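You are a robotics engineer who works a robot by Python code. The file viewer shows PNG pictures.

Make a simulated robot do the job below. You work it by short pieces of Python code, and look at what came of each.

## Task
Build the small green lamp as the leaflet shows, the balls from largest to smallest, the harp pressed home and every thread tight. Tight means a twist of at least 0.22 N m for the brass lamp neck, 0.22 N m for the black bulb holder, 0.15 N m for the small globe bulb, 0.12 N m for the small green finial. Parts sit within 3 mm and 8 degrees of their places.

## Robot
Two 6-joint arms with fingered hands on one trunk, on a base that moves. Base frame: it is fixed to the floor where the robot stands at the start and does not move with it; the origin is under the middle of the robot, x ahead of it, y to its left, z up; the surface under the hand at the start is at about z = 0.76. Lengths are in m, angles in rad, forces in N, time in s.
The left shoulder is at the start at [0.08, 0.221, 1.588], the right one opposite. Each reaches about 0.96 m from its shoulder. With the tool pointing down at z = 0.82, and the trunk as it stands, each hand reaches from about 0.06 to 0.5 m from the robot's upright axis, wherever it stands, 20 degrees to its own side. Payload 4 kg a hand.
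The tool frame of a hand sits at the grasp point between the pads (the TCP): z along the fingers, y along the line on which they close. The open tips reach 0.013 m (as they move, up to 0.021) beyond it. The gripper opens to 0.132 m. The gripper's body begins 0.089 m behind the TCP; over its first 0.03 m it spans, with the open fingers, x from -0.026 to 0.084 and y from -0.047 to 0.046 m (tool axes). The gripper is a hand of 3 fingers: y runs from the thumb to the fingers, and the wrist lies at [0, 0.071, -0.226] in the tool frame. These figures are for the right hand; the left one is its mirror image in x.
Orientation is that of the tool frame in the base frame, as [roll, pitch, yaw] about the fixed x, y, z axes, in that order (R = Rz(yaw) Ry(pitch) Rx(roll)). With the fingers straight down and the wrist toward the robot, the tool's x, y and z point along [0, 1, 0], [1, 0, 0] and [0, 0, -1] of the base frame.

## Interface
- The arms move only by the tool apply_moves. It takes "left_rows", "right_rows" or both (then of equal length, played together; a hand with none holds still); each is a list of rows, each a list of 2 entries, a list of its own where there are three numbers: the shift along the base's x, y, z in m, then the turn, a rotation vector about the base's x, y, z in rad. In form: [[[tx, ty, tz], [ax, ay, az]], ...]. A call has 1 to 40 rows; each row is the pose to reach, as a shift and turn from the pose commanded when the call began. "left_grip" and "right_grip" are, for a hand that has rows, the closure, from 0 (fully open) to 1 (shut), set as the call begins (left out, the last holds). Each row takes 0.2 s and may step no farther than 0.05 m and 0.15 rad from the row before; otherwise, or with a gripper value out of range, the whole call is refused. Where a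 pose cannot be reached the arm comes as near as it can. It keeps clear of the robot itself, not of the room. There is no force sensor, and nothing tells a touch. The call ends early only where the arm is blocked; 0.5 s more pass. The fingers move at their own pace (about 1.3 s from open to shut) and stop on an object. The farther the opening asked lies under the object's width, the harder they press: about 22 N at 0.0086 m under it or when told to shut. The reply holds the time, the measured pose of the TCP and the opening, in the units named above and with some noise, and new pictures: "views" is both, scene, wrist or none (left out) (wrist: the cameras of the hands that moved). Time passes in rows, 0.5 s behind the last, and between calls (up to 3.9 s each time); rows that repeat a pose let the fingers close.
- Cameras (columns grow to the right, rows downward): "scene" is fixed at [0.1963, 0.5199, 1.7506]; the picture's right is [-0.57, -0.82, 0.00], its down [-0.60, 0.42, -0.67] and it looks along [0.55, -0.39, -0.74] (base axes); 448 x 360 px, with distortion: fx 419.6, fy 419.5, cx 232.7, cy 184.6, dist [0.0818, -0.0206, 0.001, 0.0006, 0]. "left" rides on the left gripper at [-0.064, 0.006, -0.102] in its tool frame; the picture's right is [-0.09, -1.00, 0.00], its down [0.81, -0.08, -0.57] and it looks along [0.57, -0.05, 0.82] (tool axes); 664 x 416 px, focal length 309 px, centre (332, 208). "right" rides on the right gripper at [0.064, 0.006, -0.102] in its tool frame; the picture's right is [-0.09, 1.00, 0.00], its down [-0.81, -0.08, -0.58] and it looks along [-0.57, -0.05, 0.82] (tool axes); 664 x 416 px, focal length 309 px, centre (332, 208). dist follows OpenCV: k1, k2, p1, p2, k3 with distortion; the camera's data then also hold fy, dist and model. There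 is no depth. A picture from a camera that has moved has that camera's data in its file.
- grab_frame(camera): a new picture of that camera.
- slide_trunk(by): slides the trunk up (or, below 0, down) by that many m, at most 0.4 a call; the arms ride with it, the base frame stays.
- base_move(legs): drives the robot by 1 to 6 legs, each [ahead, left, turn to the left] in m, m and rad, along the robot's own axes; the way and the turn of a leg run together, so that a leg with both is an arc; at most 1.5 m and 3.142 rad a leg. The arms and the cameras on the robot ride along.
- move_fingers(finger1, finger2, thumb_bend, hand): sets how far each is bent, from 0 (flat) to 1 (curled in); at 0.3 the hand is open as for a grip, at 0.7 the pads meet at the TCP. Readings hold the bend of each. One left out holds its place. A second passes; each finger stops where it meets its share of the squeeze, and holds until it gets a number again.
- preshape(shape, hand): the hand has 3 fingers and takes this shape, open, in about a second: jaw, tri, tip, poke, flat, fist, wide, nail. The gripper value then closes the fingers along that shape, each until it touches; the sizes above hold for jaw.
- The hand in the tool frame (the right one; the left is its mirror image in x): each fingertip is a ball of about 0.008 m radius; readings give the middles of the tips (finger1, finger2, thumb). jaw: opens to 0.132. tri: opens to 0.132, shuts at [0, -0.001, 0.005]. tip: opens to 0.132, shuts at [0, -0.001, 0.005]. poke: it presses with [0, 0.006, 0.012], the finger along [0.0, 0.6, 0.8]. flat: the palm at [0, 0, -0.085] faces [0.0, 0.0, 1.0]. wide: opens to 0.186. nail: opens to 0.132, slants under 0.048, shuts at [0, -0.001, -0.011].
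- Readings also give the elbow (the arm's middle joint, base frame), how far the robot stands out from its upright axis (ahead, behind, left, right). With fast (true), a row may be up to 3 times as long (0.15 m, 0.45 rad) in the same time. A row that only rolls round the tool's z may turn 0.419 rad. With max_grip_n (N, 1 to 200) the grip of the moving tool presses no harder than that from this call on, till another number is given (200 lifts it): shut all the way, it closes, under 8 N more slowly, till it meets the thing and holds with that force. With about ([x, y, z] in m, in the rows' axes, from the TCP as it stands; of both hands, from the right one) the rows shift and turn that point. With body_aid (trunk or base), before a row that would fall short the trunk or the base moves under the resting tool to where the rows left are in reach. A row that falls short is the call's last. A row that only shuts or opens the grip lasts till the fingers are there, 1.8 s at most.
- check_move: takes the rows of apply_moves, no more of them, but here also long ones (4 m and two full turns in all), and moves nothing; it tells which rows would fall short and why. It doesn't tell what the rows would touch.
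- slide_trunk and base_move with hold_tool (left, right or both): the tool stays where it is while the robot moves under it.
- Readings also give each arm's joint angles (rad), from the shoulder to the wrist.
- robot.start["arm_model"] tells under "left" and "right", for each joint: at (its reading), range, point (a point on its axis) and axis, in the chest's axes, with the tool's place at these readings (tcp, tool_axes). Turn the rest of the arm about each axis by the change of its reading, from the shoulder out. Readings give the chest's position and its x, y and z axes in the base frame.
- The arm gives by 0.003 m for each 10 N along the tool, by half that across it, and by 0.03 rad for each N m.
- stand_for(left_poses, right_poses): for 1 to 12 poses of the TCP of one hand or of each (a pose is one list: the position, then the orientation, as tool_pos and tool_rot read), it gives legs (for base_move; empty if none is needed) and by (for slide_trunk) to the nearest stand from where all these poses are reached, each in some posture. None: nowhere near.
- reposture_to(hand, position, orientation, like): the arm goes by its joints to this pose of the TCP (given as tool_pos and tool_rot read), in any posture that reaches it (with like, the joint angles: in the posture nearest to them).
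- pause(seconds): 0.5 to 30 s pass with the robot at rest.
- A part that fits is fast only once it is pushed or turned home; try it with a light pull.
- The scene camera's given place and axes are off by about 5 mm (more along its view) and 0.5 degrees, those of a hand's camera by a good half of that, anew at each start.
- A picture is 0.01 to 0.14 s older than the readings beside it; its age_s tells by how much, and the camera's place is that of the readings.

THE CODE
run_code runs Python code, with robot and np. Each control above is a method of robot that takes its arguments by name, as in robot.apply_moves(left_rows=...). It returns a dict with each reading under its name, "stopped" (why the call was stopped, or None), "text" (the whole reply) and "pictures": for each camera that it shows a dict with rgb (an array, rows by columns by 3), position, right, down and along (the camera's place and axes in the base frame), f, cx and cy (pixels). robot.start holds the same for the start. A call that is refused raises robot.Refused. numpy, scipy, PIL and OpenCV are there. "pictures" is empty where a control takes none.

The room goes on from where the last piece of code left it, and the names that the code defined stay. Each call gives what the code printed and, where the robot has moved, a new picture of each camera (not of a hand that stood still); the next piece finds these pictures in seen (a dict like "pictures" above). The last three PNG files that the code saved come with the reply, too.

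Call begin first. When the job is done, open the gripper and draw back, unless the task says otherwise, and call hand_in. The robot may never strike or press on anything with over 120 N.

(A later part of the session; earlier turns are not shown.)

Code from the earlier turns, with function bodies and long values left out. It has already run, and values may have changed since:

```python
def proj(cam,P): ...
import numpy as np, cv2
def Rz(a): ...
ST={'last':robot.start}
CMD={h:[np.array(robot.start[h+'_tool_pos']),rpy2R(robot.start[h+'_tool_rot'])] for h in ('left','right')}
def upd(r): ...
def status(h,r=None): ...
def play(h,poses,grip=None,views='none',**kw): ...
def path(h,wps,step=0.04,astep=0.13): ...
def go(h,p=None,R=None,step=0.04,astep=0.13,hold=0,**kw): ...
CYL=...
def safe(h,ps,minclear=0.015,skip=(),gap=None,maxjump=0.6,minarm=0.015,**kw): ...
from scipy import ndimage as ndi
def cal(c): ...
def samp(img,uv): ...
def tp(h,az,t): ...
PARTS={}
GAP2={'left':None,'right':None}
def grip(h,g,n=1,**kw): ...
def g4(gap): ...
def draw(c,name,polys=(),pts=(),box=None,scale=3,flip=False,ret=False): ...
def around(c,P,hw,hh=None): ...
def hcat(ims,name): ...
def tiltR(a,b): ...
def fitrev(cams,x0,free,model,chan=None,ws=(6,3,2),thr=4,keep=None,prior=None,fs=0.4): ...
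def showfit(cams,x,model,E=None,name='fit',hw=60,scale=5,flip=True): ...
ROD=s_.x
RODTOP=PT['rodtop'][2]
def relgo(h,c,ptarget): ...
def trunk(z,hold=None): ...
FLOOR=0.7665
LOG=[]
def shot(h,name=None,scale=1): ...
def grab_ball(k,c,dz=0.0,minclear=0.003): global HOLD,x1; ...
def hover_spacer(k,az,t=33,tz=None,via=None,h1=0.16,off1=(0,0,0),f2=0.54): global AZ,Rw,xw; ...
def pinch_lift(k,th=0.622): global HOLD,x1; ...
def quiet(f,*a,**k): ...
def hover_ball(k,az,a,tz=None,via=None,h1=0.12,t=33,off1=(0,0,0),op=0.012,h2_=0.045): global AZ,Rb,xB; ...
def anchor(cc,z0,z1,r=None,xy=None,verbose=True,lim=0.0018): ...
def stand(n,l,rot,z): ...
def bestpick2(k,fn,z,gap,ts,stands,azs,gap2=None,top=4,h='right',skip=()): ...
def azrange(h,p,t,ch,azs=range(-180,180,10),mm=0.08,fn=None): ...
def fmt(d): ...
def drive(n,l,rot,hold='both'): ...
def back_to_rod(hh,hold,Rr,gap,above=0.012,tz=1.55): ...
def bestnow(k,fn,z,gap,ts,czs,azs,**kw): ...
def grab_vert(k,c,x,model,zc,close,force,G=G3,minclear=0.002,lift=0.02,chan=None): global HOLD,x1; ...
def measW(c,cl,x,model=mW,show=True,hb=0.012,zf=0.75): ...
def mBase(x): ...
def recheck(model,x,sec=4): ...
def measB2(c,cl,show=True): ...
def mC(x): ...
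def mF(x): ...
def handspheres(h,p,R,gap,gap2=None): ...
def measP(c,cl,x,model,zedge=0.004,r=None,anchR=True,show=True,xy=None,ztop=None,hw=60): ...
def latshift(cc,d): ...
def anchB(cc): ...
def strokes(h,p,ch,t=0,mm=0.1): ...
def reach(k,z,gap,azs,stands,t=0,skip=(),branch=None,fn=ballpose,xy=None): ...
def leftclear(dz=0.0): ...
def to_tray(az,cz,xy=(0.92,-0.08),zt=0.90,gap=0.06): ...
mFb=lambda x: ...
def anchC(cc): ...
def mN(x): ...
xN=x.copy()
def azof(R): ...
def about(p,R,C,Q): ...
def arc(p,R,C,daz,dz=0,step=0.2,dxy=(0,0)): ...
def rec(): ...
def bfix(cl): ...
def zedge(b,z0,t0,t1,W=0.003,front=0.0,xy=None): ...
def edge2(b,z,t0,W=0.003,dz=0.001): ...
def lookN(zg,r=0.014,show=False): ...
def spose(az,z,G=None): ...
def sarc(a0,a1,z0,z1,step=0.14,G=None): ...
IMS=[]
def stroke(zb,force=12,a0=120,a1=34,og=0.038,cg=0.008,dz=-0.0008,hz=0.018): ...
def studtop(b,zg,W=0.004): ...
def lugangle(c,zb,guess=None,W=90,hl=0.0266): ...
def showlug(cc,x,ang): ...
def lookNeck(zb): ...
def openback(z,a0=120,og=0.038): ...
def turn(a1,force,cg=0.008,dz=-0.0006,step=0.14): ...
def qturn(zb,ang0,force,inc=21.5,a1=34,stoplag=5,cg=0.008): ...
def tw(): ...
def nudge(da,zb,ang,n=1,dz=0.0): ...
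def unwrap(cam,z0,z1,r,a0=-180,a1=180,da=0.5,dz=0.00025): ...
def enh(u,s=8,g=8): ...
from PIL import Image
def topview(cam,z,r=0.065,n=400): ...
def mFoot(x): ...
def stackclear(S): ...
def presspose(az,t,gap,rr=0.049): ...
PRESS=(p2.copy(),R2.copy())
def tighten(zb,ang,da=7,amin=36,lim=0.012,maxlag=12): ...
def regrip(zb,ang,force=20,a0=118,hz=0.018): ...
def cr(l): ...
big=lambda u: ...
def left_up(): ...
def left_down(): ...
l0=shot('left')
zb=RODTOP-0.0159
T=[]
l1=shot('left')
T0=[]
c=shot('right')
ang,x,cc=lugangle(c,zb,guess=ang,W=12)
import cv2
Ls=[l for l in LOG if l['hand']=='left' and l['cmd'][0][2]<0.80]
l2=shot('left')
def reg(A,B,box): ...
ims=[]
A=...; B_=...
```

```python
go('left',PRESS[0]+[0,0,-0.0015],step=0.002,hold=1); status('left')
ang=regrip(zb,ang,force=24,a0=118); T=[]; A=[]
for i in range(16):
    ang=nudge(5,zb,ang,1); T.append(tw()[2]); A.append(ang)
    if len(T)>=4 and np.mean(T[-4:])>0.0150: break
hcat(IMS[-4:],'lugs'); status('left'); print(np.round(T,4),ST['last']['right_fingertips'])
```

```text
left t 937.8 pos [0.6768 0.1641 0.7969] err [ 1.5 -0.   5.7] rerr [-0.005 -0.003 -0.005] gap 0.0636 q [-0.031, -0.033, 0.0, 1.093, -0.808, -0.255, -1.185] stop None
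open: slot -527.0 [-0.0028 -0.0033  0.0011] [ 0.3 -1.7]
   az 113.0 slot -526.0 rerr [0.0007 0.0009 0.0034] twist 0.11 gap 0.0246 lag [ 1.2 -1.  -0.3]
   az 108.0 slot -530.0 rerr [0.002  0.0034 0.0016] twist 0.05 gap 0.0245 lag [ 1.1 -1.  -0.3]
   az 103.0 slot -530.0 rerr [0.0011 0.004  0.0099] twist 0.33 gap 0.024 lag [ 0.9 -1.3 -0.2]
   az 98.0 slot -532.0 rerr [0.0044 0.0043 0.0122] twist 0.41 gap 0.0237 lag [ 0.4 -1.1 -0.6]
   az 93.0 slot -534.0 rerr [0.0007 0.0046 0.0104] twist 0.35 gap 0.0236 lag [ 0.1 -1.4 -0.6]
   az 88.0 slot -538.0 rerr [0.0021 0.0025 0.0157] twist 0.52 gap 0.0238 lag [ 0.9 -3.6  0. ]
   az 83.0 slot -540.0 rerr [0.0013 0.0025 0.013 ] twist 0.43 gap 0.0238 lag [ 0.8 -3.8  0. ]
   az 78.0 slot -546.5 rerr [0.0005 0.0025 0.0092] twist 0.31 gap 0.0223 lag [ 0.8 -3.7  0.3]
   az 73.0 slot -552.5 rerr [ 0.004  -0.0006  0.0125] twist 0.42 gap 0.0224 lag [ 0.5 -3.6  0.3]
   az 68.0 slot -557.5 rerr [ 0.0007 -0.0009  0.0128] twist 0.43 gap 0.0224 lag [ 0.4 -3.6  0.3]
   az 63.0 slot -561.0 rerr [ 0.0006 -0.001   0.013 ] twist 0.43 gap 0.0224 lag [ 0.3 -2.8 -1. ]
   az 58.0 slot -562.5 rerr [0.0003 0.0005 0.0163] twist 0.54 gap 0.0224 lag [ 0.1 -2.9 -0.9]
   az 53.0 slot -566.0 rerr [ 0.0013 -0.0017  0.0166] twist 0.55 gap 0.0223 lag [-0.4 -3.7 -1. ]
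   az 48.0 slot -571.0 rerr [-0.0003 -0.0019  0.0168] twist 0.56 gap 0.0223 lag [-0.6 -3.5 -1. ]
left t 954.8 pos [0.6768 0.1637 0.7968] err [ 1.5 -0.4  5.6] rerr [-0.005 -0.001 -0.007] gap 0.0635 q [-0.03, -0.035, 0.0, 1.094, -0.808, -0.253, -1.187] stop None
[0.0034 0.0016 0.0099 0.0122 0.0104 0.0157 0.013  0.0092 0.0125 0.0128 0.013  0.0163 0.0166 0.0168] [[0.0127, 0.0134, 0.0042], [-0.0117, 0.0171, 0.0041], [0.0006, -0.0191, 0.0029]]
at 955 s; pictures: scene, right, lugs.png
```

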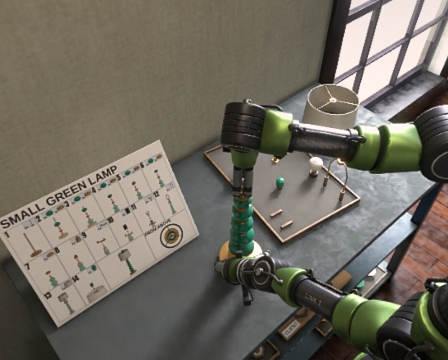

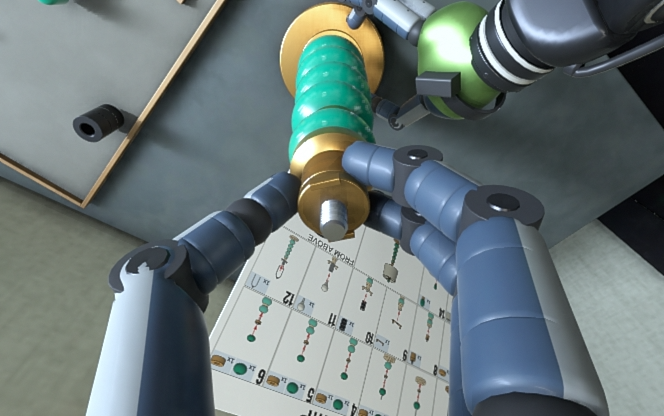

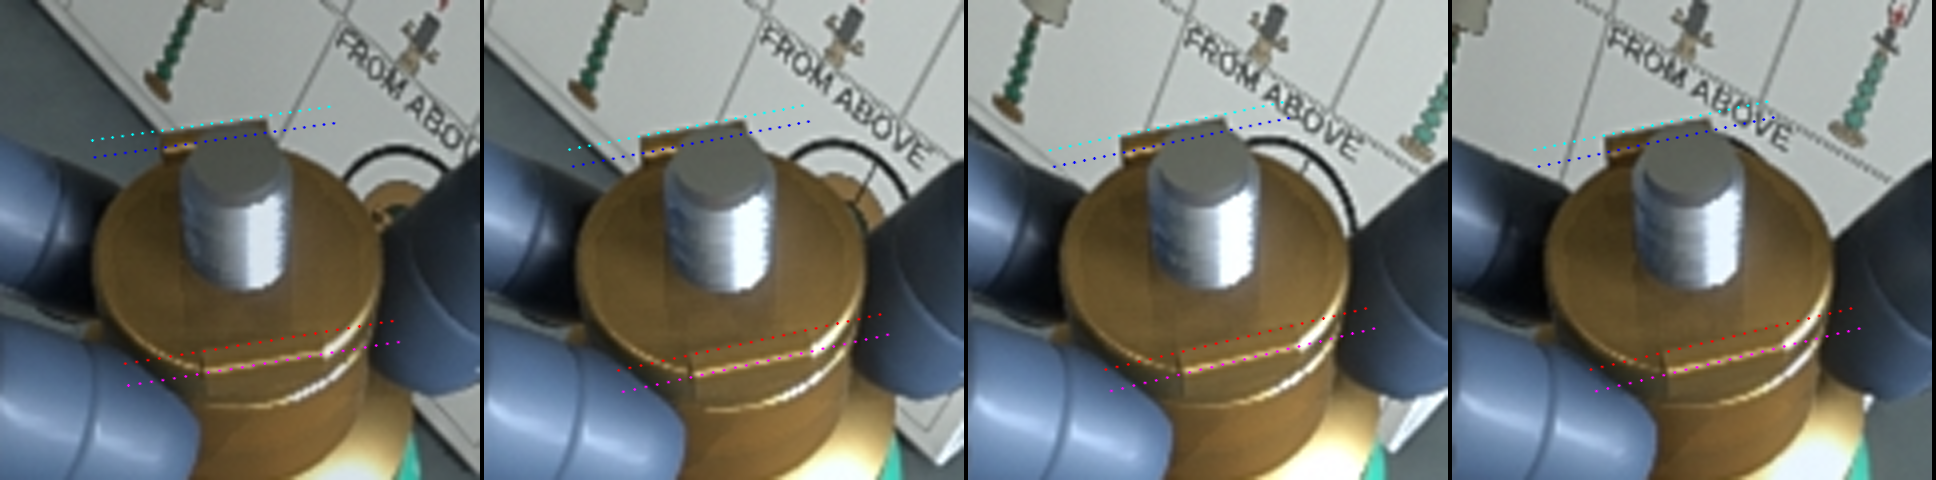

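```python
grip('right',g4(0.042),n=1); left_up(); grip('left',0.0,n=1); GAP2['left']=None
V2=[]
for az in (50,85,118):
    quiet(safe,'right',sarc(azof(CMD['right'][1]),az,CMD['right'][0][2],1.075,step=0.14),gap=0.042,minclear=0.001,skip=('rod','cap')); go('right',hold=1)
    c=shot('right'); a_,x,cc=lugangle(c,zb,guess=149,W=12); IMS.append(showlug(cc,x,a_)); V2.append(cc); print(az,a_,np.round((x[:2]-ROD[:2])*1000,1))
cl=shot('left'); b=cal(cl)
x=xN.copy(); x[:3]=[ROD[0],ROD[1],zb]; x[3:5]=0
x,e,_=fitrev(V2+[b],x,[0,1,2],mN,None,ws=(5,3,2)); print((x[:3]-[ROD[0],ROD[1],RODTOP])*1000,e)
hcat(IMS[-3:],'lugs'); showfit([V2[1],b],x,mN,hw=70,scale=5)
```

```text
50 147.5 [ 0.1 -0.3]
85 149.5 [-0.2 -1.3]
118 148.0 [ 0.1 -0.5]
[  0.0457  -0.453  -16.1372] 0.4660736653420372
at 967 s; pictures: scene, right, left, lugs.png, fit.png
```

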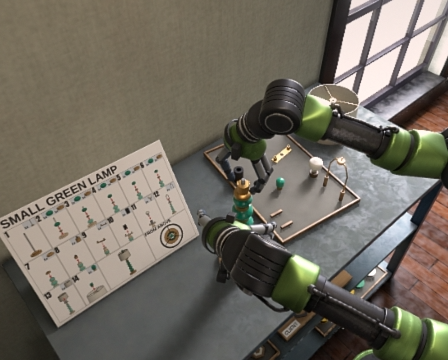

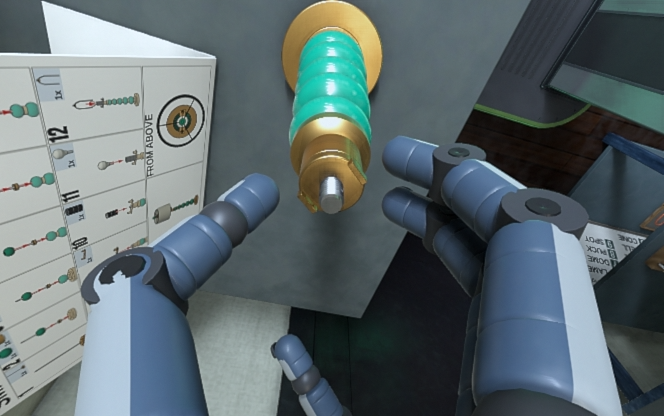

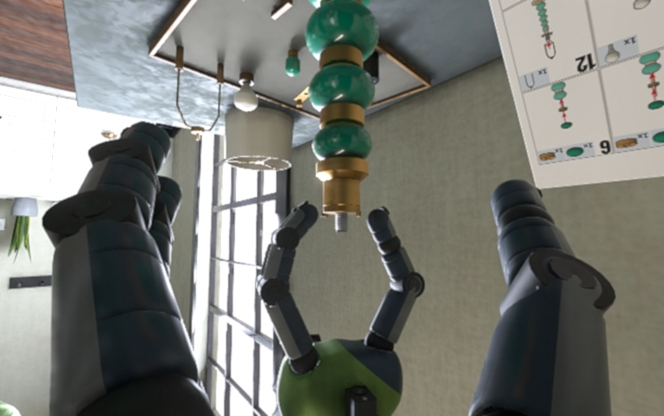

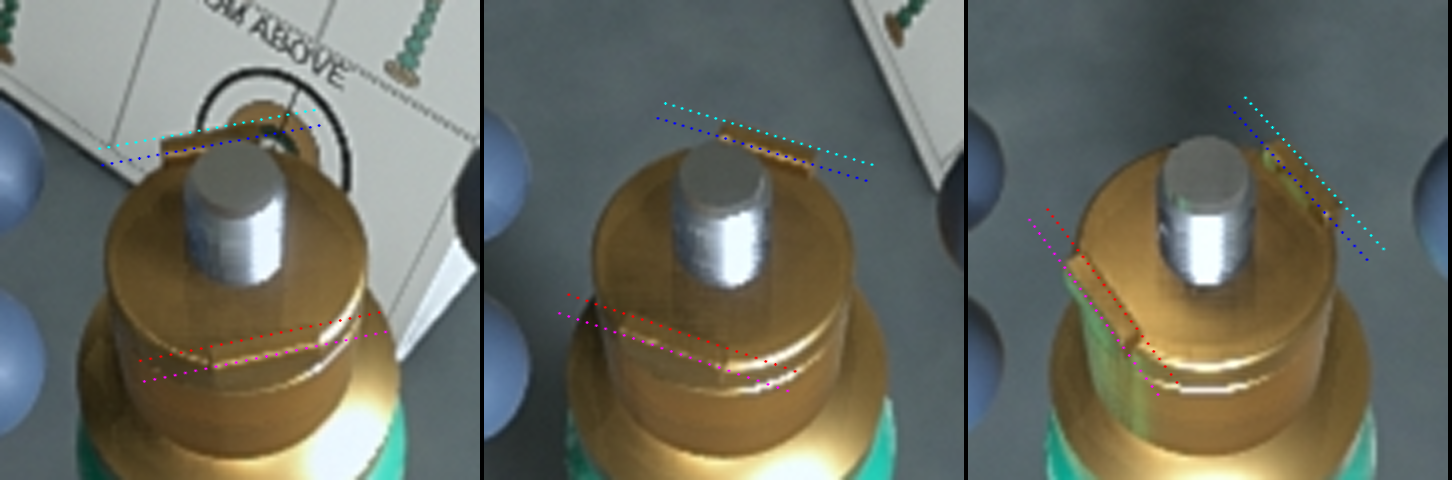

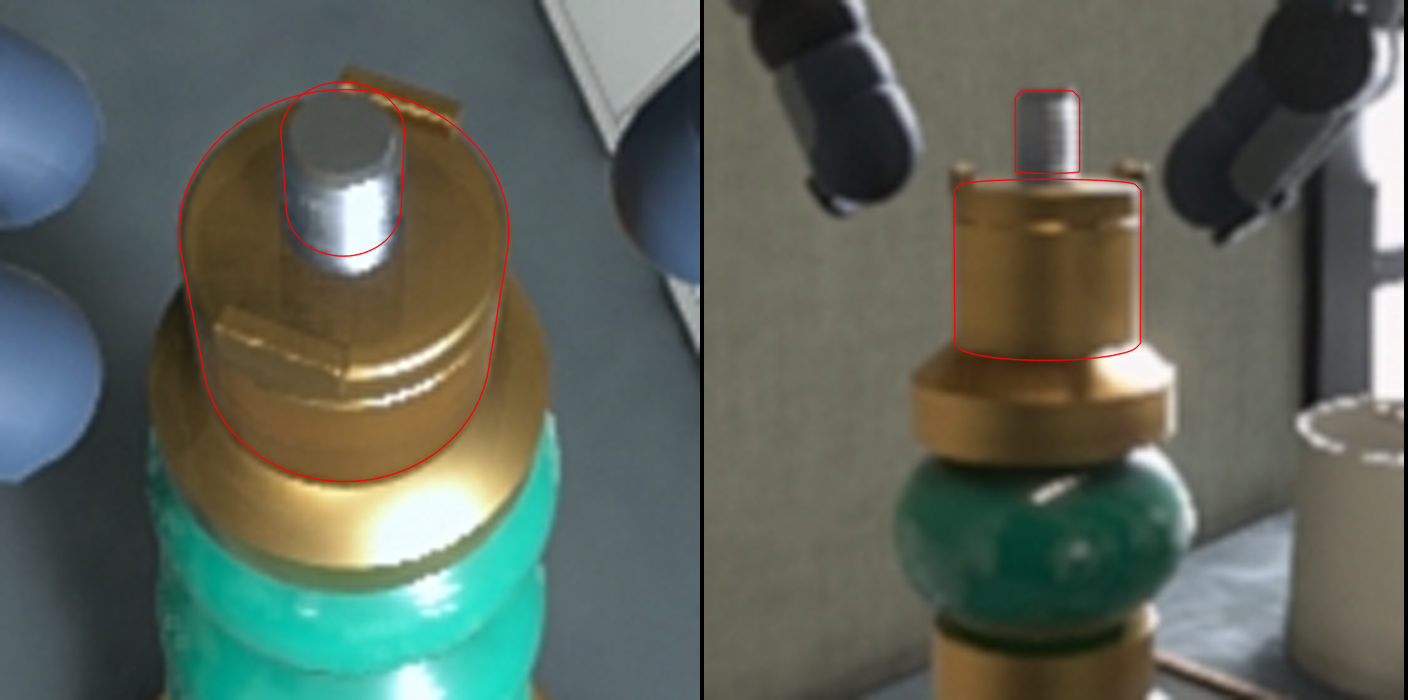

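```python
ROD=np.array([0.6985,0.1451,ROD[2]]); SLOT=148.3; NB=1.042; NTOP=1.066; STUD=1.0802; xNeck=x.copy()
CYL['cap'][3]=1.042; CYL['neck']=[ROD[0],ROD[1],0.0155,1.069]; CYL['rod'][3]=STUD
safe('right',path('right',[(CMD['right'][0]+[0,0,0.04],None,0.02)]),gap=0.042,minclear=0.002)
grip('right',g4(0.10),n=1)
safe('right',path('right',[((0.80,0.03,1.10),tp('right',np.radians(75),0),0.035),((0.88,-0.15,1.02),tp('right',np.radians(55),0),0.035)]),gap=0.10,minclear=0.01)
trunk(1.47,hold='both'); print(leftclear(-0.15)); trunk(1.33)
VS=[]
for az,z in ((60,0.845),(25,0.83)):
    safe('right',path('right',[((0.9534,-0.2046,z),tp('right',np.radians(az),0),0.025)]),gap=0.10,minclear=0.008); go('right',hold=1); status('right'); VS.append(shot('right'))
hcat([draw(cal(v),None,box=around(cal(v),np.array([0.9534,-0.2046,0.775]),110),scale=4,flip=True,ret=True) for v in VS],'sad')
```

```text
chk right n=2 ikerr 0.0000 margin 0.17 jump 0.05 clear 0.017 ('f1nailtip', 'neck', 0) arms 0.083 ('f2j2', 'other-f2tip', 0) qend [-0.69  0.49  1.5  -0.21 -1.33 -2.84]
chk right n=13 ikerr 0.0000 margin 0.25 jump 0.09 clear 0.038 ('f2nailtip', 'neck', 1) arms 0.088 ('f2nailtip', 'other-f2nailtip', 0) qend [-0.17  0.57  1.08 -0.56 -1.23 -2.16]
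trunk [0.1656, -0.0674, 1.4743] None
(0.07569114353053898, 'thnailtip', 'stack')
trunk [0.1642, -0.0665, 1.3282] None
chk right n=4 ikerr 0.0000 margin 0.66 jump 0.13 clear 0.045 ('f2nailtip', 'fin', 0) arms 0.285 ('upper', 'other-upper', 0) qend [-0.05  0.78  0.84 -0.48 -1.1  -2.34]
right t 978.6 pos [ 0.9531 -0.2049  0.8462] err [-0.3 -0.3  1.2] rerr [ 0.003  0.003 -0.002] gap 0.1 q [-0.044, 0.757, 0.0, 0.899, -0.468, -1.131, -2.36] stop None
chk right n=5 ikerr 0.0353 margin 0.00 jump 0.41 clear 0.033 ('f2nailtip', 'cupL', 3) arms 0.294 ('upper', 'other-upper', 0) qend [-0.08  1.2   0.03 -0.76 -1.12 -1.48]
Traceback (most recent call last):
  File "code198", line 9, in <module>
    safe('right',path('right',[((0.9534,-0.2046,z),tp('right',np.radians(az),0),0.025)]),gap=0.10,minclear=0.008); go('right',hold=1); status('right'); VS.append(shot('right'))
    ~~~~^^^^^^^^^^^^^^^^^^^^^^^^^^^^^^^^^^^^^^^^^^^^^^^^^^^^^^^^^^^^^^^^^^^^^^^^^^^^^^^^^^^^^^^^^^^^^^^^^^^^^^^^^
Unsafe: not played
at 979 s; pictures: scene, right, left
```

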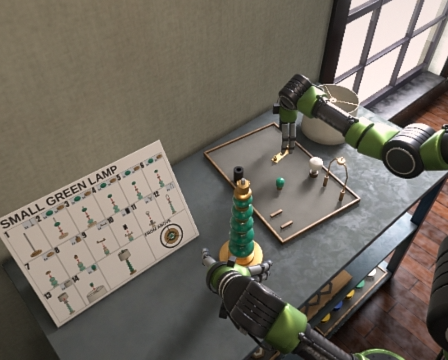

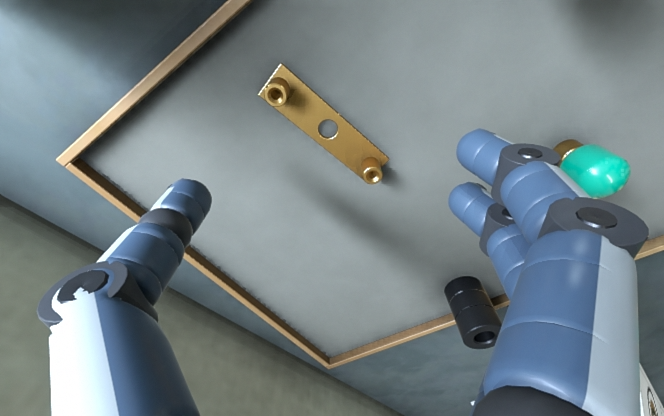

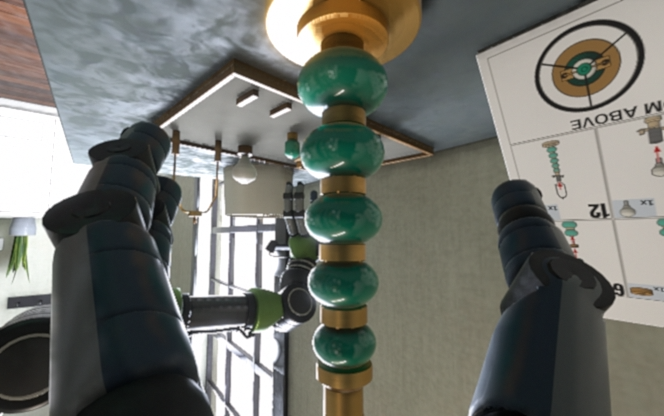

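```python
for az,xy,z in ((45,(0.905,-0.215),0.812),(80,(0.945,-0.215),0.812)):
    safe('right',path('right',[((xy[0],xy[1],z+0.01),tp('right',np.radians(az),0),0.025),((xy[0],xy[1],z),None,0.01)]),gap=0.10,minclear=0.006); go('right',hold=1); VS.append(shot('right'))
hcat([draw(cal(v),None,box=around(cal(v),np.array([0.9534,-0.2046,0.775]),110),scale=4,flip=True,ret=True) for v in VS[1:]],'sad')
```

```text
chk right n=4 ikerr 0.0000 margin 0.72 jump 0.10 clear 0.012 ('thnailtip', 'cupR', 3) arms 0.290 ('upper', 'other-upper', 2) qend [-0.06  0.64  1.   -0.59 -1.26 -2.09]
chk right n=6 ikerr 0.0000 margin 0.22 jump 0.15 clear 0.011 ('thnailtip', 'cupR', 0) arms 0.291 ('upper', 'other-upper', 0) qend [ 0.    0.7   0.9  -0.24 -0.93 -2.77]
at 983 s; pictures: scene, right, sad.png
```

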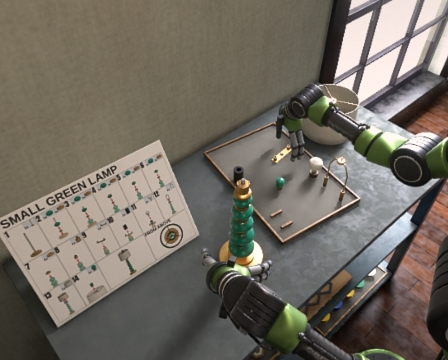

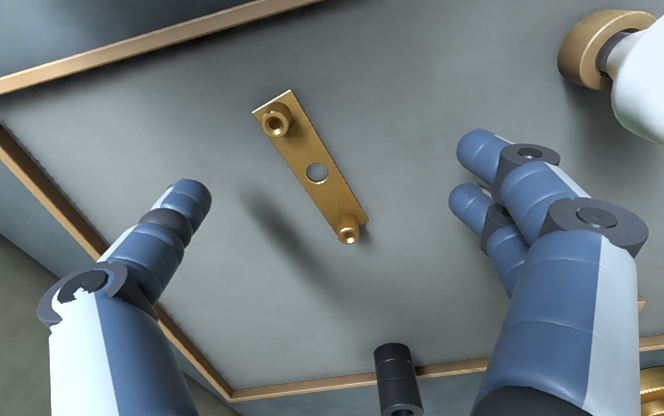

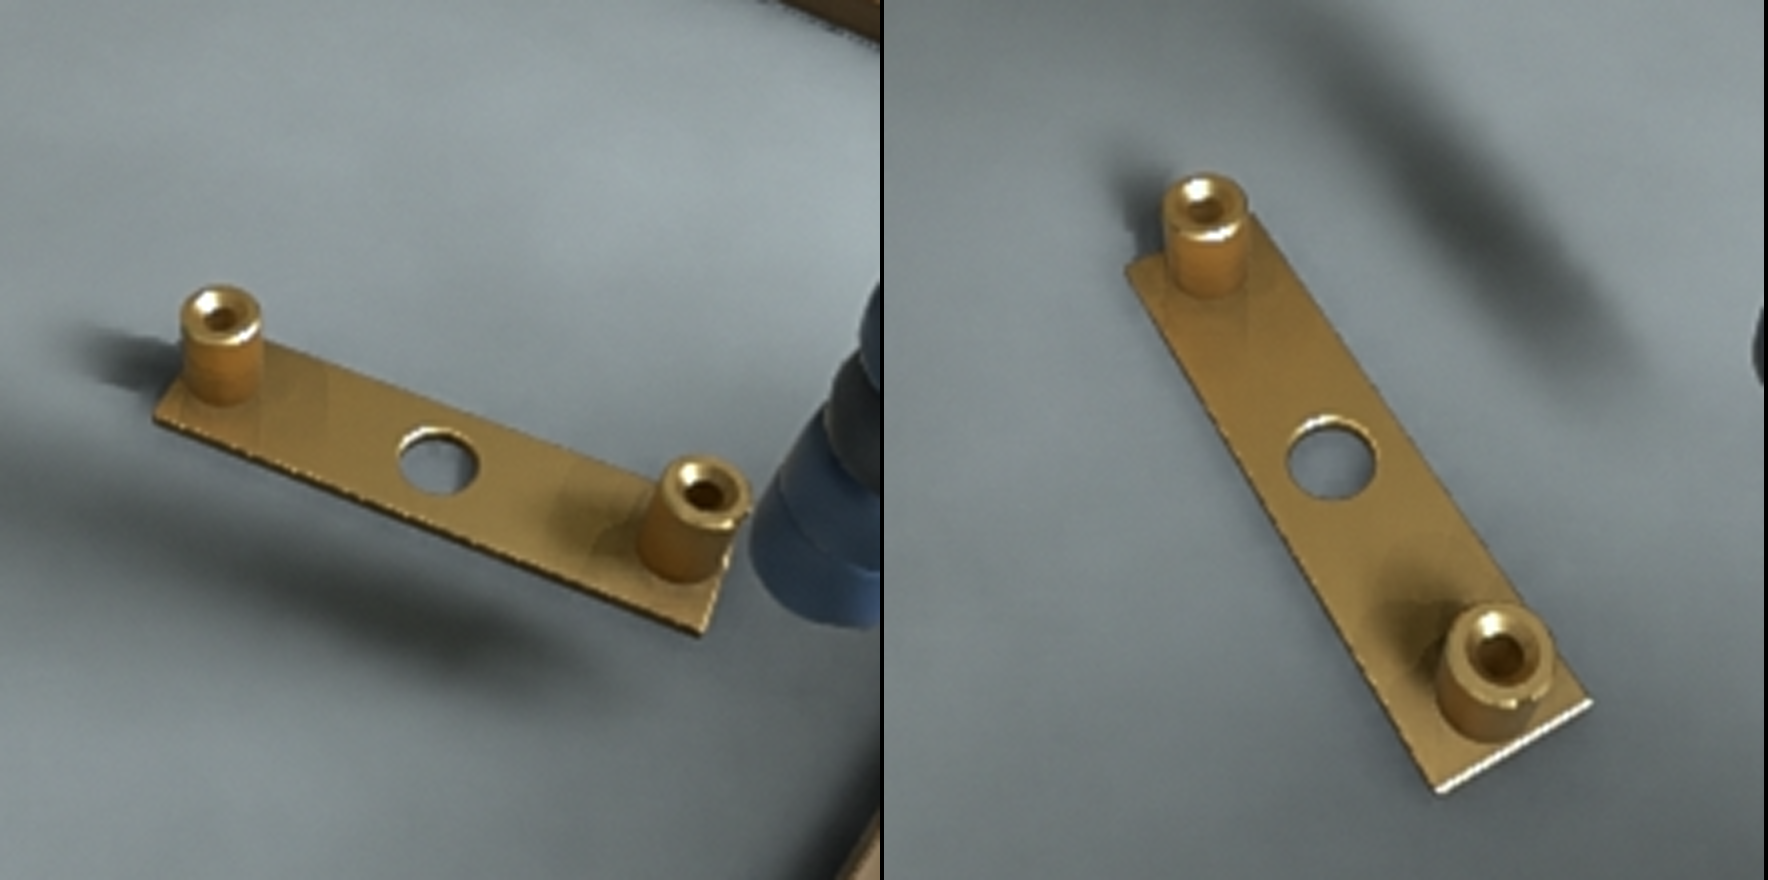

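```python
from scipy.optimize import least_squares
from scipy.spatial import ConvexHull
def cylsil(cam,p0,p1,r,n=8):
    ax=(p1-p0)/np.linalg.norm(p1-p0); out=[]; v=cam['position']-p0; v=v-ax*(v@ax); d=np.linalg.norm(v); v/=d; w=np.cross(ax,v); cs=r/d; sn=np.sqrt(1-cs*cs)
    for sg in (1,-1): o=r*(v*cs+sg*w*sn); out.append(np.linspace(p0+o,p1+o,n))
    return out
def arc3(cam,c,R,r,part='all',n=20):
    v=R.T@(cam['position']-c); a=np.arctan2(v[1],v[0])
    t={'all':np.linspace(0,2*np.pi,2*n),'near':a+np.linspace(-1.45,1.45,n),'far':a+np.pi+np.linspace(-1.5,1.5,n)}[part]
    return c+r*(np.cos(t)[:,None]*R[:,0]+np.sin(t)[:,None]*R[:,1])
def fitwire(cams,x0,free,model,ws=(5,3,2),thr=3,fs=0.4,prior=None,mask=None):
    x=np.array(x0,float); ims=[ndi.gaussian_filter(c['rgb'].astype(float),(0.5,0.5,0)) for c in cams]
    for w in ws:
        E=[]
        for c,im in zip(cams,ims):
            L=[proj(c,l) for l in model(x,c)]; uv=np.concatenate(L); tg=np.concatenate([np.gradient(l,axis=0) for l in L]); nr=np.stack([-tg[:,1],tg[:,0]],1); nr/=np.linalg.norm(nr,axis=1)[:,None]+1e-12
            s=np.arange(-w-1,w+1.01,0.2); Q=(uv[:,None]+nr[:,None]*s[None,:,None]).reshape(-1,2)
            pf=np.stack([samp(im[...,k],Q).reshape(len(uv),-1) for k in range(3)],2); g=np.linalg.norm(ndi.gaussian_filter1d(pf,2.5,axis=1,order=1,mode='nearest'),axis=2)*5
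            gw=g*np.exp(-0.5*(s/(1.2*w))**2)*(np.abs(s)<=w); i=gw.argmax(1); ii=np.arange(len(uv)); 
            for _ in range(4): i=np.clip(i+np.sign(g[ii,np.minimum(i+1,len(s)-1)]-g[ii,np.maximum(i-1,0)]).astype(int)*((g[ii,np.minimum(i+1,len(s)-1)]>g[ii,i])|(g[ii,np.maximum(i-1,0)]>g[ii,i])),0,len(s)-1)
            ok=(g[ii,i]>thr)&(np.abs(s[i])<=w)&(uv[:,0]>3)&(uv[:,0]<660)&(uv[:,1]>3)&(uv[:,1]<412)
            if mask is not None: ok&=mask(c,uv)
            E.append((uv+nr*s[i][:,None],nr,ok))
        def res(v):
            xx=x.copy(); xx[free]=v; r=[(((np.concatenate([proj(c,l) for l in model(xx,c)])-e)*n).sum(1))[ok] for c,(e,n,ok) in zip(cams,E)]
            return np.concatenate(r+([prior(xx)] if prior else []))
        s_=least_squares(res,x[free],loss='cauchy',f_scale=fs,x_scale=0.001,diff_step=None); x[free]=s_.x
    return x,float(np.median(np.abs(s_.fun)))
def showwire(cams,x,model,P,hw=100,scale=4,name='wire'):
    ims=[]
    for c in cams:
        hw_=hw if c['hand']=='right' else hw*0.7; sc=scale*hw/hw_
        polys=[np.concatenate([np.linspace(l[i],l[i+1],4) for i in range(len(l)-1)]) for l in model(x,c)]
        ims.append(draw(c,None,polys=[np.concatenate(polys)],box=around(c,P,hw_),scale=sc,flip=True,ret=True))
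    hcat(ims,name)
def sadR(x): return tiltR(x[4],x[5])@Rz(x[3])
def mS(x,cam):
    c=x[:3]; R=sadR(x); L,W,th,rh,s,rc,hc=x[6:13]; v=R.T@(cam['position']-c); out=[]
    T=lambda a,b,z:c+R@np.array([a,b,z])
    up=v[2]>th
    for sg in (1,-1):
        z=(0 if v[1]*sg>W else th) if up else (th if v[1]*sg>W else 0)
        out.append(np.linspace(T(-L+0.002,sg*W,z),T(L-0.002,sg*W,z),30))
        z=(0 if v[0]*sg>L else th) if up else (th if v[0]*sg>L else 0)
        out.append(np.linspace(T(sg*L,-W+0.002,z),T(sg*L,W-0.002,z),8))
        out+=cylsil(cam,T(sg*s,0,th+0.002),T(sg*s,0,hc-0.001),rc,6)
        out.append(arc3(cam,T(sg*s,0,hc-0.0003),R,rc-0.0002,'far',12))
    if v[2]>0.04: out.append(arc3(cam,T(0,0,th),R,rh,'near',14)); out.append(arc3(cam,T(0,0,0),R,rh,'far',10)[2:-2])
    return out
xS=np.array([0.9534,-0.2046,FLOOR,np.radians(103.6),0,0,0.044,0.011,0.002,0.006,0.036,0.006,0.019])
cs=[cal(v) for v in VS]
for cc in cs:
    xx,e=fitwire([cc],xS,[0,1,3],mS,ws=(7,5,3)); xx,e=fitwire([cc],xx,[0,1,3,6,7,8,9,10,11,12],mS,ws=(4,3,2)); print(np.round(xx[:2],4),np.degrees(xx[3]),np.round(xx[6:]*1000,1),e)
    cc['xx']=xx
xS=np.mean([cc['xx'] for cc in cs],0)
hcat([draw(cc,None,polys=[np.concatenate(mS(cc['xx'],cc))],box=around(cc,xS[:3]+[0,0,0.005],90),scale=5,flip=True,ret=True) for cc in cs[1:]],'sad')
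```

```text
[ 0.955 -0.205] 103.23729769301261 [43.4 10.8  1.8  6.4 37.1  6.2 16.1] 0.2273040016861246
[ 0.9554 -0.2049] 103.44649792558455 [43.3 10.8  0.8  6.  36.4  6.2 15.6] 0.1872726192416961
[ 0.9554 -0.2039] 103.68468085492856 [43.8 11.4 -0.4  5.9 36.5  6.1 14.7] 0.20321529365092136
at 983 s; pictures: sad.png
```

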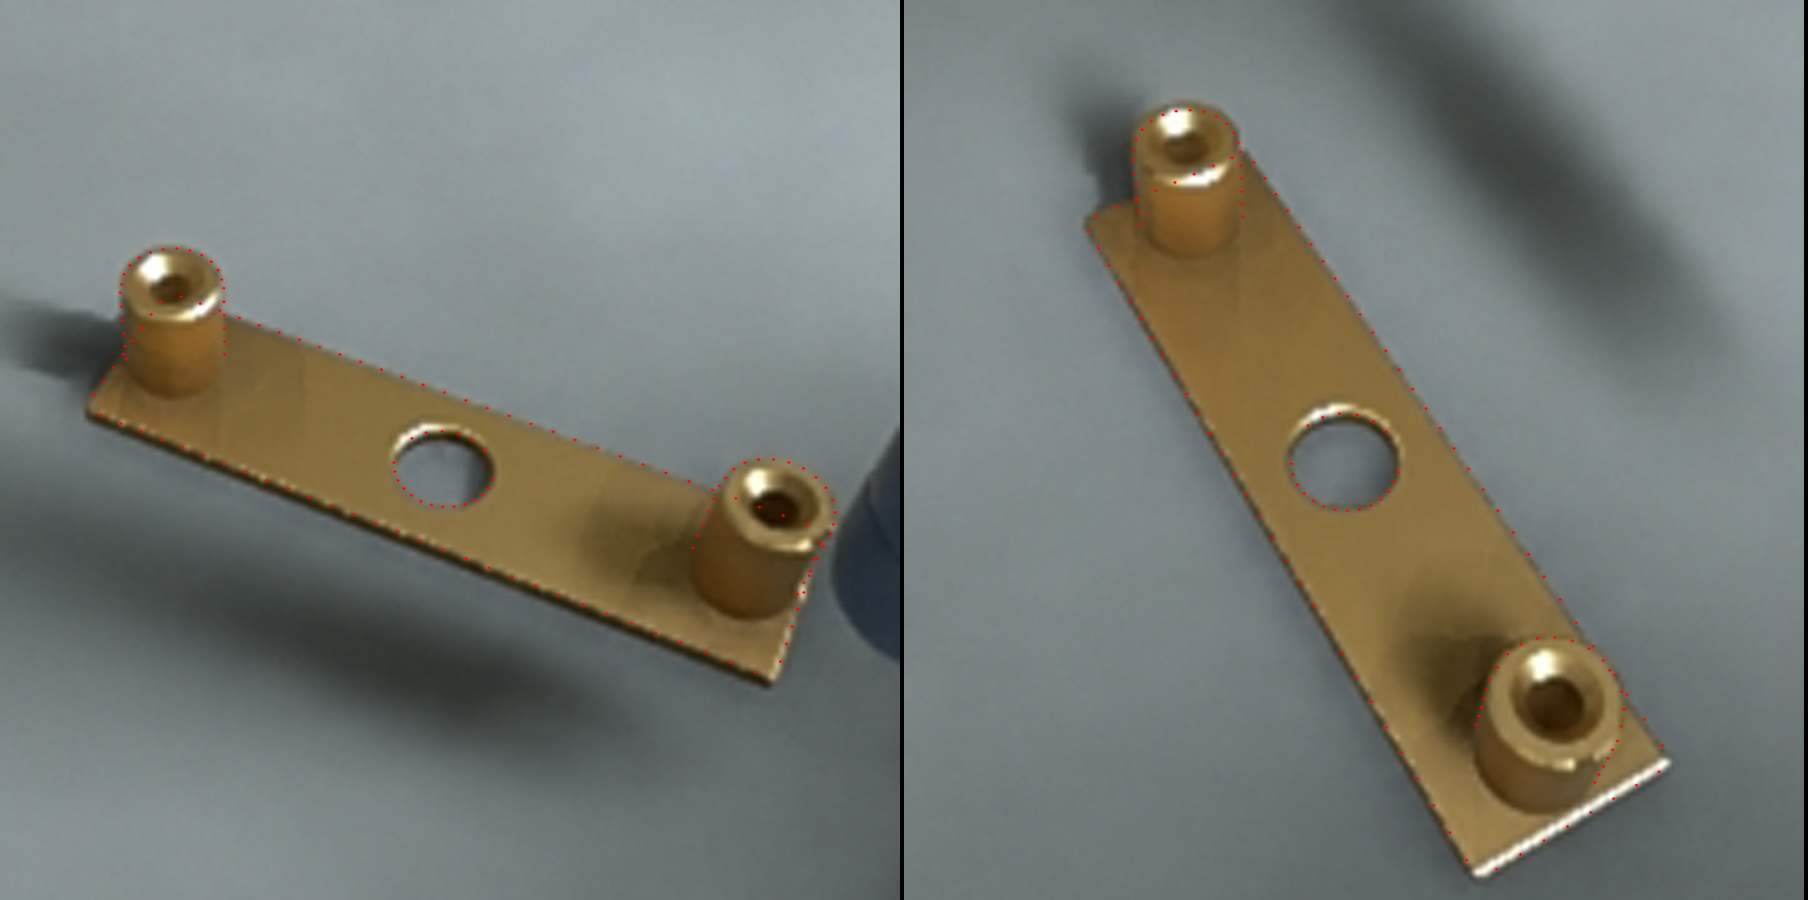

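```python
xS[6:]=[0.0435,0.011,0.002,0.006,0.0363,0.006,0.0175]; xS[2]=FLOOR; xS[4:6]=0
def mS(x,cam):
    c=x[:3]; R=sadR(x); L,W,th,rh,s,rc,hc=x[6:13]; v=R.T@(cam['position']-c); out=[]
    T=lambda a,b,z:c+R@np.array([a,b,z])
    up=v[2]>th
    for sg in (1,-1):
        z=(0.0008 if v[1]*sg>W else th) if up else (th if v[1]*sg>W else 0)
        out.append(np.linspace(T(-L+0.002,sg*W,z),T(L-0.002,sg*W,z),30))
        z=(0.0008 if v[0]*sg>L else th) if up else (th if v[0]*sg>L else 0)
        out.append(np.linspace(T(sg*L,-W+0.002,z),T(sg*L,W-0.002,z),8))
        out+=cylsil(cam,T(sg*s,0,th+0.002),T(sg*s,0,hc-0.001),rc,6)
        out.append(arc3(cam,T(sg*s,0,hc-0.0003),R,rc-0.0002,'far',12))
    if v[2]>0.04: out.append(arc3(cam,T(0,0,th),R,rh,'near',14))
    return out
for cc in cs:
    xx,e=fitwire([cc],xS,[0,1,3,6,7,9,10,12],mS,ws=(4,3,2)); print(np.round(xx[:2],4),np.degrees(xx[3]),np.round(xx[6:]*1000,1),e); cc['xx']=xx
xS=np.mean([cc['xx'] for cc in cs[1:]],0)
def setcups(x):
    R=sadR(x)
    for k,sg in (('cupL',1),('cupR',-1)): P=x[:3]+R@[sg*x[10],0,0]; PARTS[k]=[P[0],P[1],0.0062,x[2]+x[12]]
setcups(xS)
safe('right',path('right',[((0.92,-0.20,0.87),tp('right',np.radians(50),0),0.03)]),gap=0.10,minclear=0.008)
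for st in [(0.16,-0.085,0.3),(0.165,-0.085,0.35)]:
    reach('cupL',0.779,0.095,(13.5,),[(*st,z) for z in (1.25,1.3,1.33)],skip=('cupR',),branch=-1,xy=xS[:2])
drive(0.16,-0.085,0.33); status('right'); status('left')
```

```text
[ 0.9549 -0.2051] 103.22035028685927 [43.3 10.8  2.   6.3 37.3  6.  16.5] 0.22964933269296983
[ 0.9546 -0.2052] 103.36143923313011 [42.8 10.6  2.   6.1 36.1  6.  15.4] 0.21408507972503782
[ 0.9551 -0.205 ] 103.70073591655616 [43.  11.   2.   5.8 35.9  6.  16.6] 0.21307982880600324
chk right n=5 ikerr 0.0000 margin 0.36 jump 0.14 clear 0.031 ('f1j2', 'bulb', 0) arms 0.290 ('upper', 'other-upper', 4) qend [-0.08  0.7   1.07 -0.55 -1.33 -2.23]
cupL az 13.5 clear 10.7 ('thtip', 'rim2') [(np.float64(0.55), (0.16, -0.085, 0.3, 1.33), array([ 0.3,  0.7,  0.8, -0.7, -1.5, -1.6]))]
cupL az 13.5 clear 10.7 ('thtip', 'rim2') [(np.float64(0.52), (0.165, -0.085, 0.35, 1.33), array([ 0.3,  0.7,  0.9, -0.7, -1.5, -1.6]))]
base [0.1742, -0.0697, 0.459] target [ 0.1697 -0.0637] 0.459 None [0.651, 0.29, 0.296, 0.529]
right t 987.8 pos [ 0.92   -0.198   0.8706] err [0. 0. 0.] rerr [0. 0. 0.] gap 0.1 q [0.325, 0.435, 0.0, 1.524, -0.499, -1.459, -2.374] stop None
left t 987.8 pos [0.6193 0.2171 0.9212] err [0. 0. 0.] rerr [0. 0. 0.] gap 0.1311 q [-0.066, -0.115, 0.0, 2.128, 0.414, -0.979, -2.541] stop None
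at 988 s; pictures: scene, right
```

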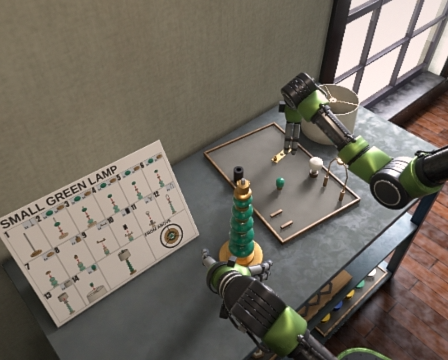

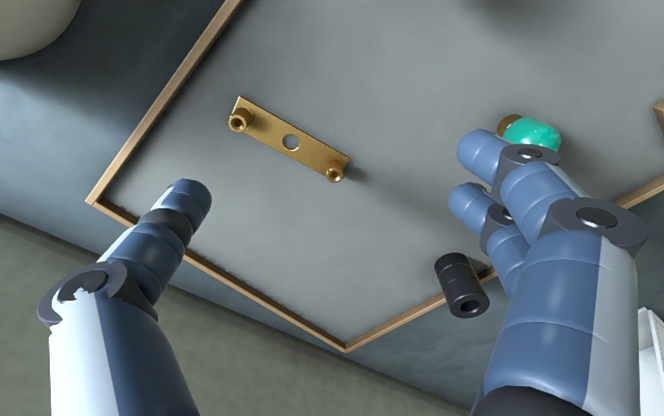

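```python
xS[6:]=[0.043,0.011,0.002,0.006,0.036,0.006,0.0163]; setcups(xS)
r=grip('right',g4(0.094),n=1,max_grip_n=4); print(r['right_fingertips'])
R=tp('right',xS[3]-np.pi/2,0); GSd=np.array([0,0.0034,0])
safe('right',path('right',[(np.array([xS[0],xS[1],0.84])-R@GSd,R,0.025),(np.array([xS[0],xS[1],0.80])-R@GSd,R,0.012)]),gap=0.094,minclear=0.002); go('right',hold=1); status('right')
for zt in (0.790,0.7855):
    c=shot('right'); cA=cal(c); xS,e=fitwire([cA],xS,[0,1,3],mS,ws=(5,3,2)); p_,R_=cA['tool']; print('in hand',R_.T@(xS[:3]-p_),np.degrees(xS[3])-90-azof(R_),e)
    R=Rz(np.radians(np.degrees(xS[3])-90-azof(R_)))@CMD['right'][1]; pc=relgo('right',c,np.array([xS[0],xS[1],zt])-R@GSd); setcups(xS)
    safe('right',path('right',[(pc,R,0.004)]),gap=0.094,minclear=0.001,skip=('floor',)); go('right',hold=1); status('right')
c=shot('right'); cA=cal(c); xS,e=fitwire([cA],xS,[0,1,3],mS,ws=(5,3,2)); p_,R_=cA['tool']; print('in hand',R_.T@(xS[:3]-p_),np.degrees(xS[3])-90-azof(R_),e)
showwire([cA],xS,mS,xS[:3],hw=190,scale=3.5)
```

```text
[[0.0123, 0.0545, 0.005], [-0.0126, 0.0548, 0.0046], [0.0004, -0.056, 0.0036]]
chk right n=9 ikerr 0.0000 margin 0.38 jump 0.14 clear 0.010 ('f1tip', 'cupL', 8) arms 0.283 ('upper', 'other-f2nailtip', 1) qend [ 0.31  0.66  0.94 -0.7  -1.54 -1.66]
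right t 992.3 pos [ 0.9557 -0.2092  0.8001] err [ 0.  -0.8  0.1] rerr [0.002 0.004 0.001] gap 0.0948 q [0.319, 0.644, 0.0, 0.97, -0.693, -1.546, -1.67] stop None
in hand [-0.0001  0.0044  0.0337] 0.17609095238080563 0.6680948679601872
chk right n=3 ikerr 0.0000 margin 0.48 jump 0.04 clear 0.006 ('f1tip', 'cupL', 2) arms 0.289 ('upper', 'other-f2nailtip', 2) qend [ 0.31  0.66  0.91 -0.7  -1.51 -1.64]
right t 993.8 pos [ 0.9559 -0.207   0.79  ] err [0.5 0.4 0.2] rerr [ 0.002  0.004 -0.002] gap 0.0948 q [0.318, 0.648, 0.0, 0.937, -0.693, -1.524, -1.649] stop None
in hand [0.0002 0.0035 0.0237] -1.029092643040567 0.49632440969062175
chk right n=2 ikerr 0.0000 margin 0.50 jump 0.04 clear 0.005 ('f2tip', 'cupL', 0) arms 0.289 ('upper', 'other-f2nailtip', 0) qend [ 0.31  0.66  0.89 -0.7  -1.51 -1.61]
right t 995.4 pos [ 0.9542 -0.2077  0.7869] err [-0.9 -0.4  1.8] rerr [-0.     0.003 -0.001] gap 0.0948 q [0.316, 0.651, 0.0, 0.915, -0.698, -1.52, -1.625] stop None
in hand [-0.0001  0.0034  0.0197] -0.15163206548796637 0.4326293726886137
at 995 s; pictures: scene, right, wire.png
```

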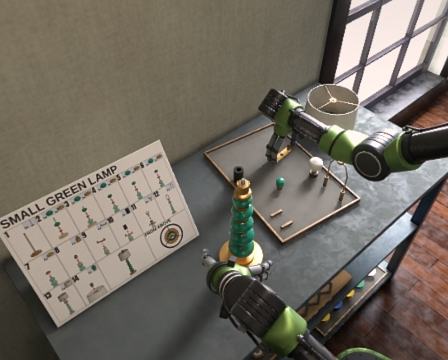

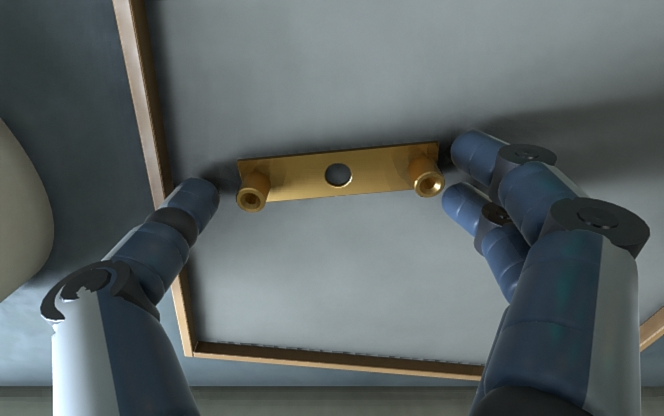

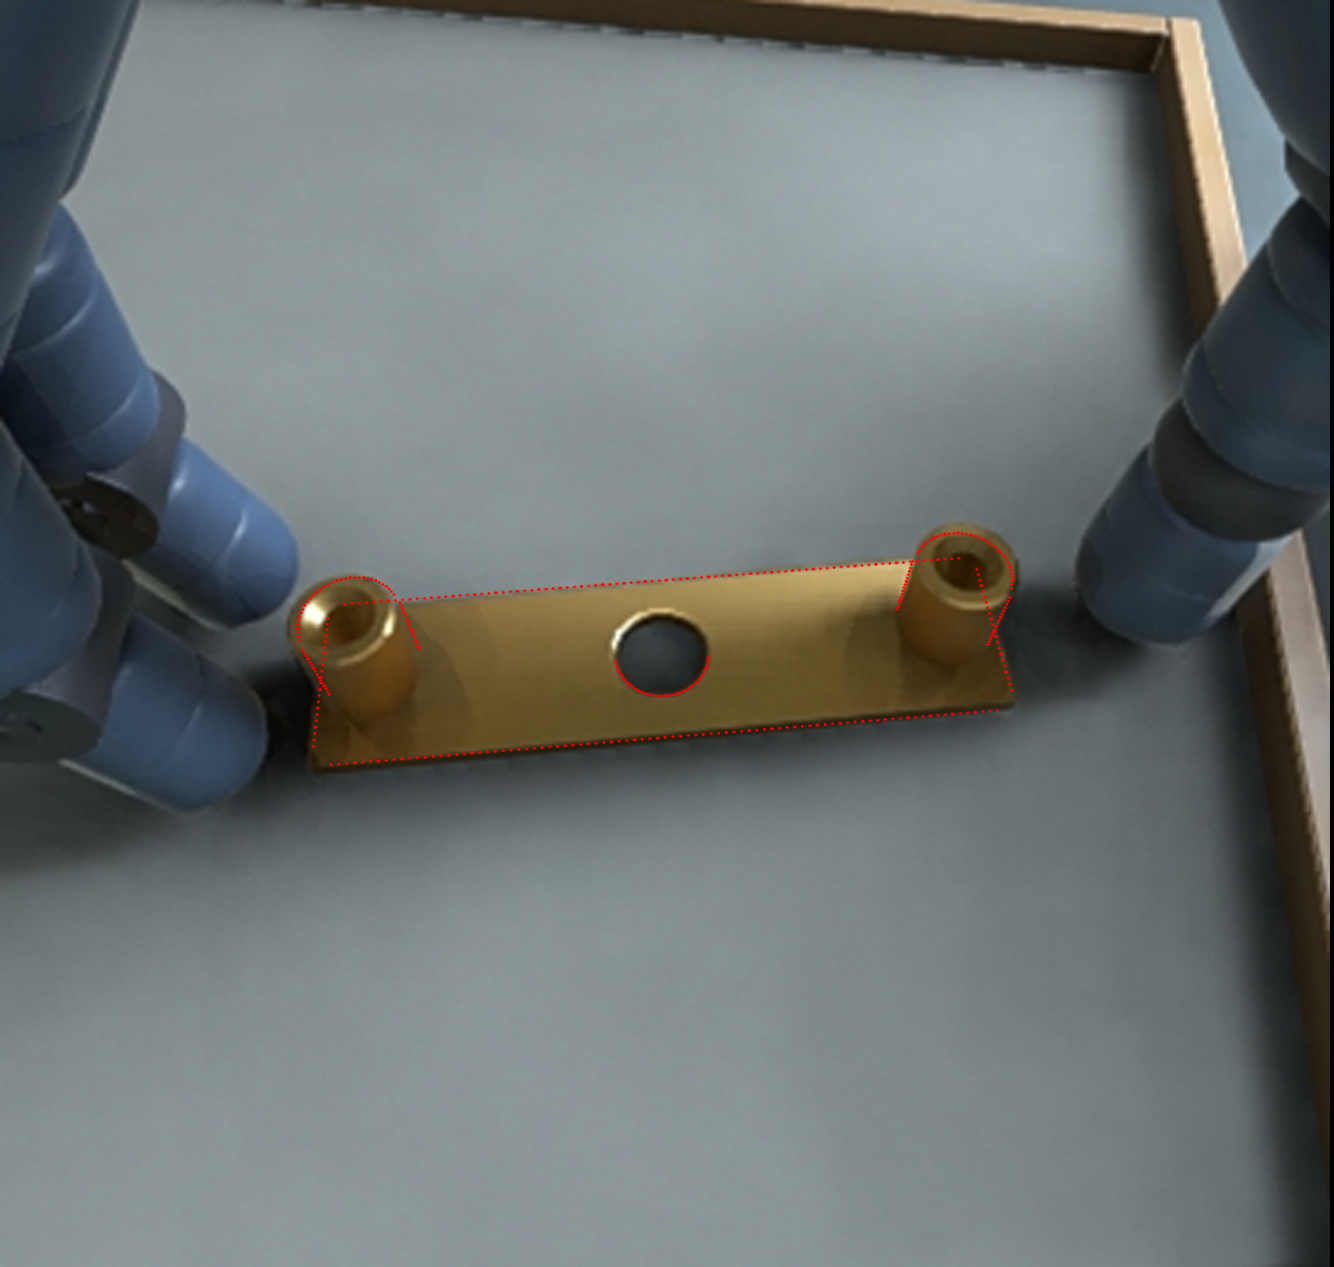

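```python
xx,e=fitwire([cA],xS,[0,1,2,3,12],mS,ws=(5,3,2)); print(xx[:3],xx[12],e); xS[12]=0.0175
go('right',CMD['right'][0]+[0,0,-0.003],step=0.0015,hold=1); status('right')
r=grip('right',g4(0.068),n=2,max_grip_n=4); print(r['right_fingertips'],r['right_finger_gap']); status('right')
go('right',CMD['right'][0]+[0,0,0.006],step=0.003,hold=1); status('right')
def sadhand(c,x,h0,free=(0,1,2,3,4,5),ws=(5,3,2)):
    cA=cal(c); p_,R_=cA['tool']; x=x.copy(); x[:3]=p_+R_@h0; x[3]=np.radians(azof(R_)+90); x[4:6]=0
    x,e=fitwire([cA],x,[0,1,2,3],mS,ws=ws); x,e=fitwire([cA],x,list(free),mS,ws=(3,2)); h=R_.T@(x[:3]-p_)
    print('in hand',np.round(h*1000,1),'yaw %.1f'%(np.degrees(x[3])-90-azof(R_)),'tilt',np.round(x[4:6],3),'e%.2f'%e,ST['last']['right_finger_gap']); return x,h,cA
c=shot('right'); x1,h0,cA=sadhand(c,xS,np.array([0,0.0034,0.0165])); c0=c
for s in (6,10):
    upd(robot.pause(seconds=s)); c=shot('right'); x1,h0,cA=sadhand(c,xS,h0)
print(ST['last']['right_fingertips']); showwire([cA],x1,mS,x1[:3],hw=160,scale=4)
```

```text
[ 0.9528 -0.2054  0.7683] 0.017279687908423224 0.42778488628607303
right t 996.2 pos [ 0.9553 -0.2083  0.7828] err [ 0.2 -1.   0.7] rerr [-0.     0.003  0.001] gap 0.0948 q [0.316, 0.653, 0.0, 0.904, -0.698, -1.511, -1.62] stop None
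[[0.0115, 0.0449, 0.004], [-0.0119, 0.0452, 0.0049], [-0.0003, -0.0461, 0.0032]] 0.0738
right t 997.4 pos [ 0.9554 -0.2082  0.7828] err [ 0.3 -0.9  0.7] rerr [-0.     0.003  0.001] gap 0.0738 q [0.316, 0.653, 0.0, 0.904, -0.696, -1.511, -1.62] stop None
right t 998.4 pos [ 0.9555 -0.2088  0.7874] err [ 0.4 -1.5 -0.7] rerr [0.    0.001 0.001] gap 0.0738 q [0.316, 0.649, 0.0, 0.925, -0.698, -1.525, -1.63] stop None
in hand [ 1.   3.5 15.3] yaw -0.4 tilt [-0.017  0.004] e0.41 0.0738
in hand [ 0.8  3.5 15.5] yaw -0.4 tilt [-0.016  0.005] e0.43 0.0738
in hand [ 0.8  3.5 15.6] yaw -0.6 tilt [-0.023  0.004] e0.44 0.0738
[[0.0115, 0.0449, 0.004], [-0.0119, 0.0452, 0.0049], [-0.0003, -0.0461, 0.0032]]
at 1014 s; pictures: scene, right, wire.png
```

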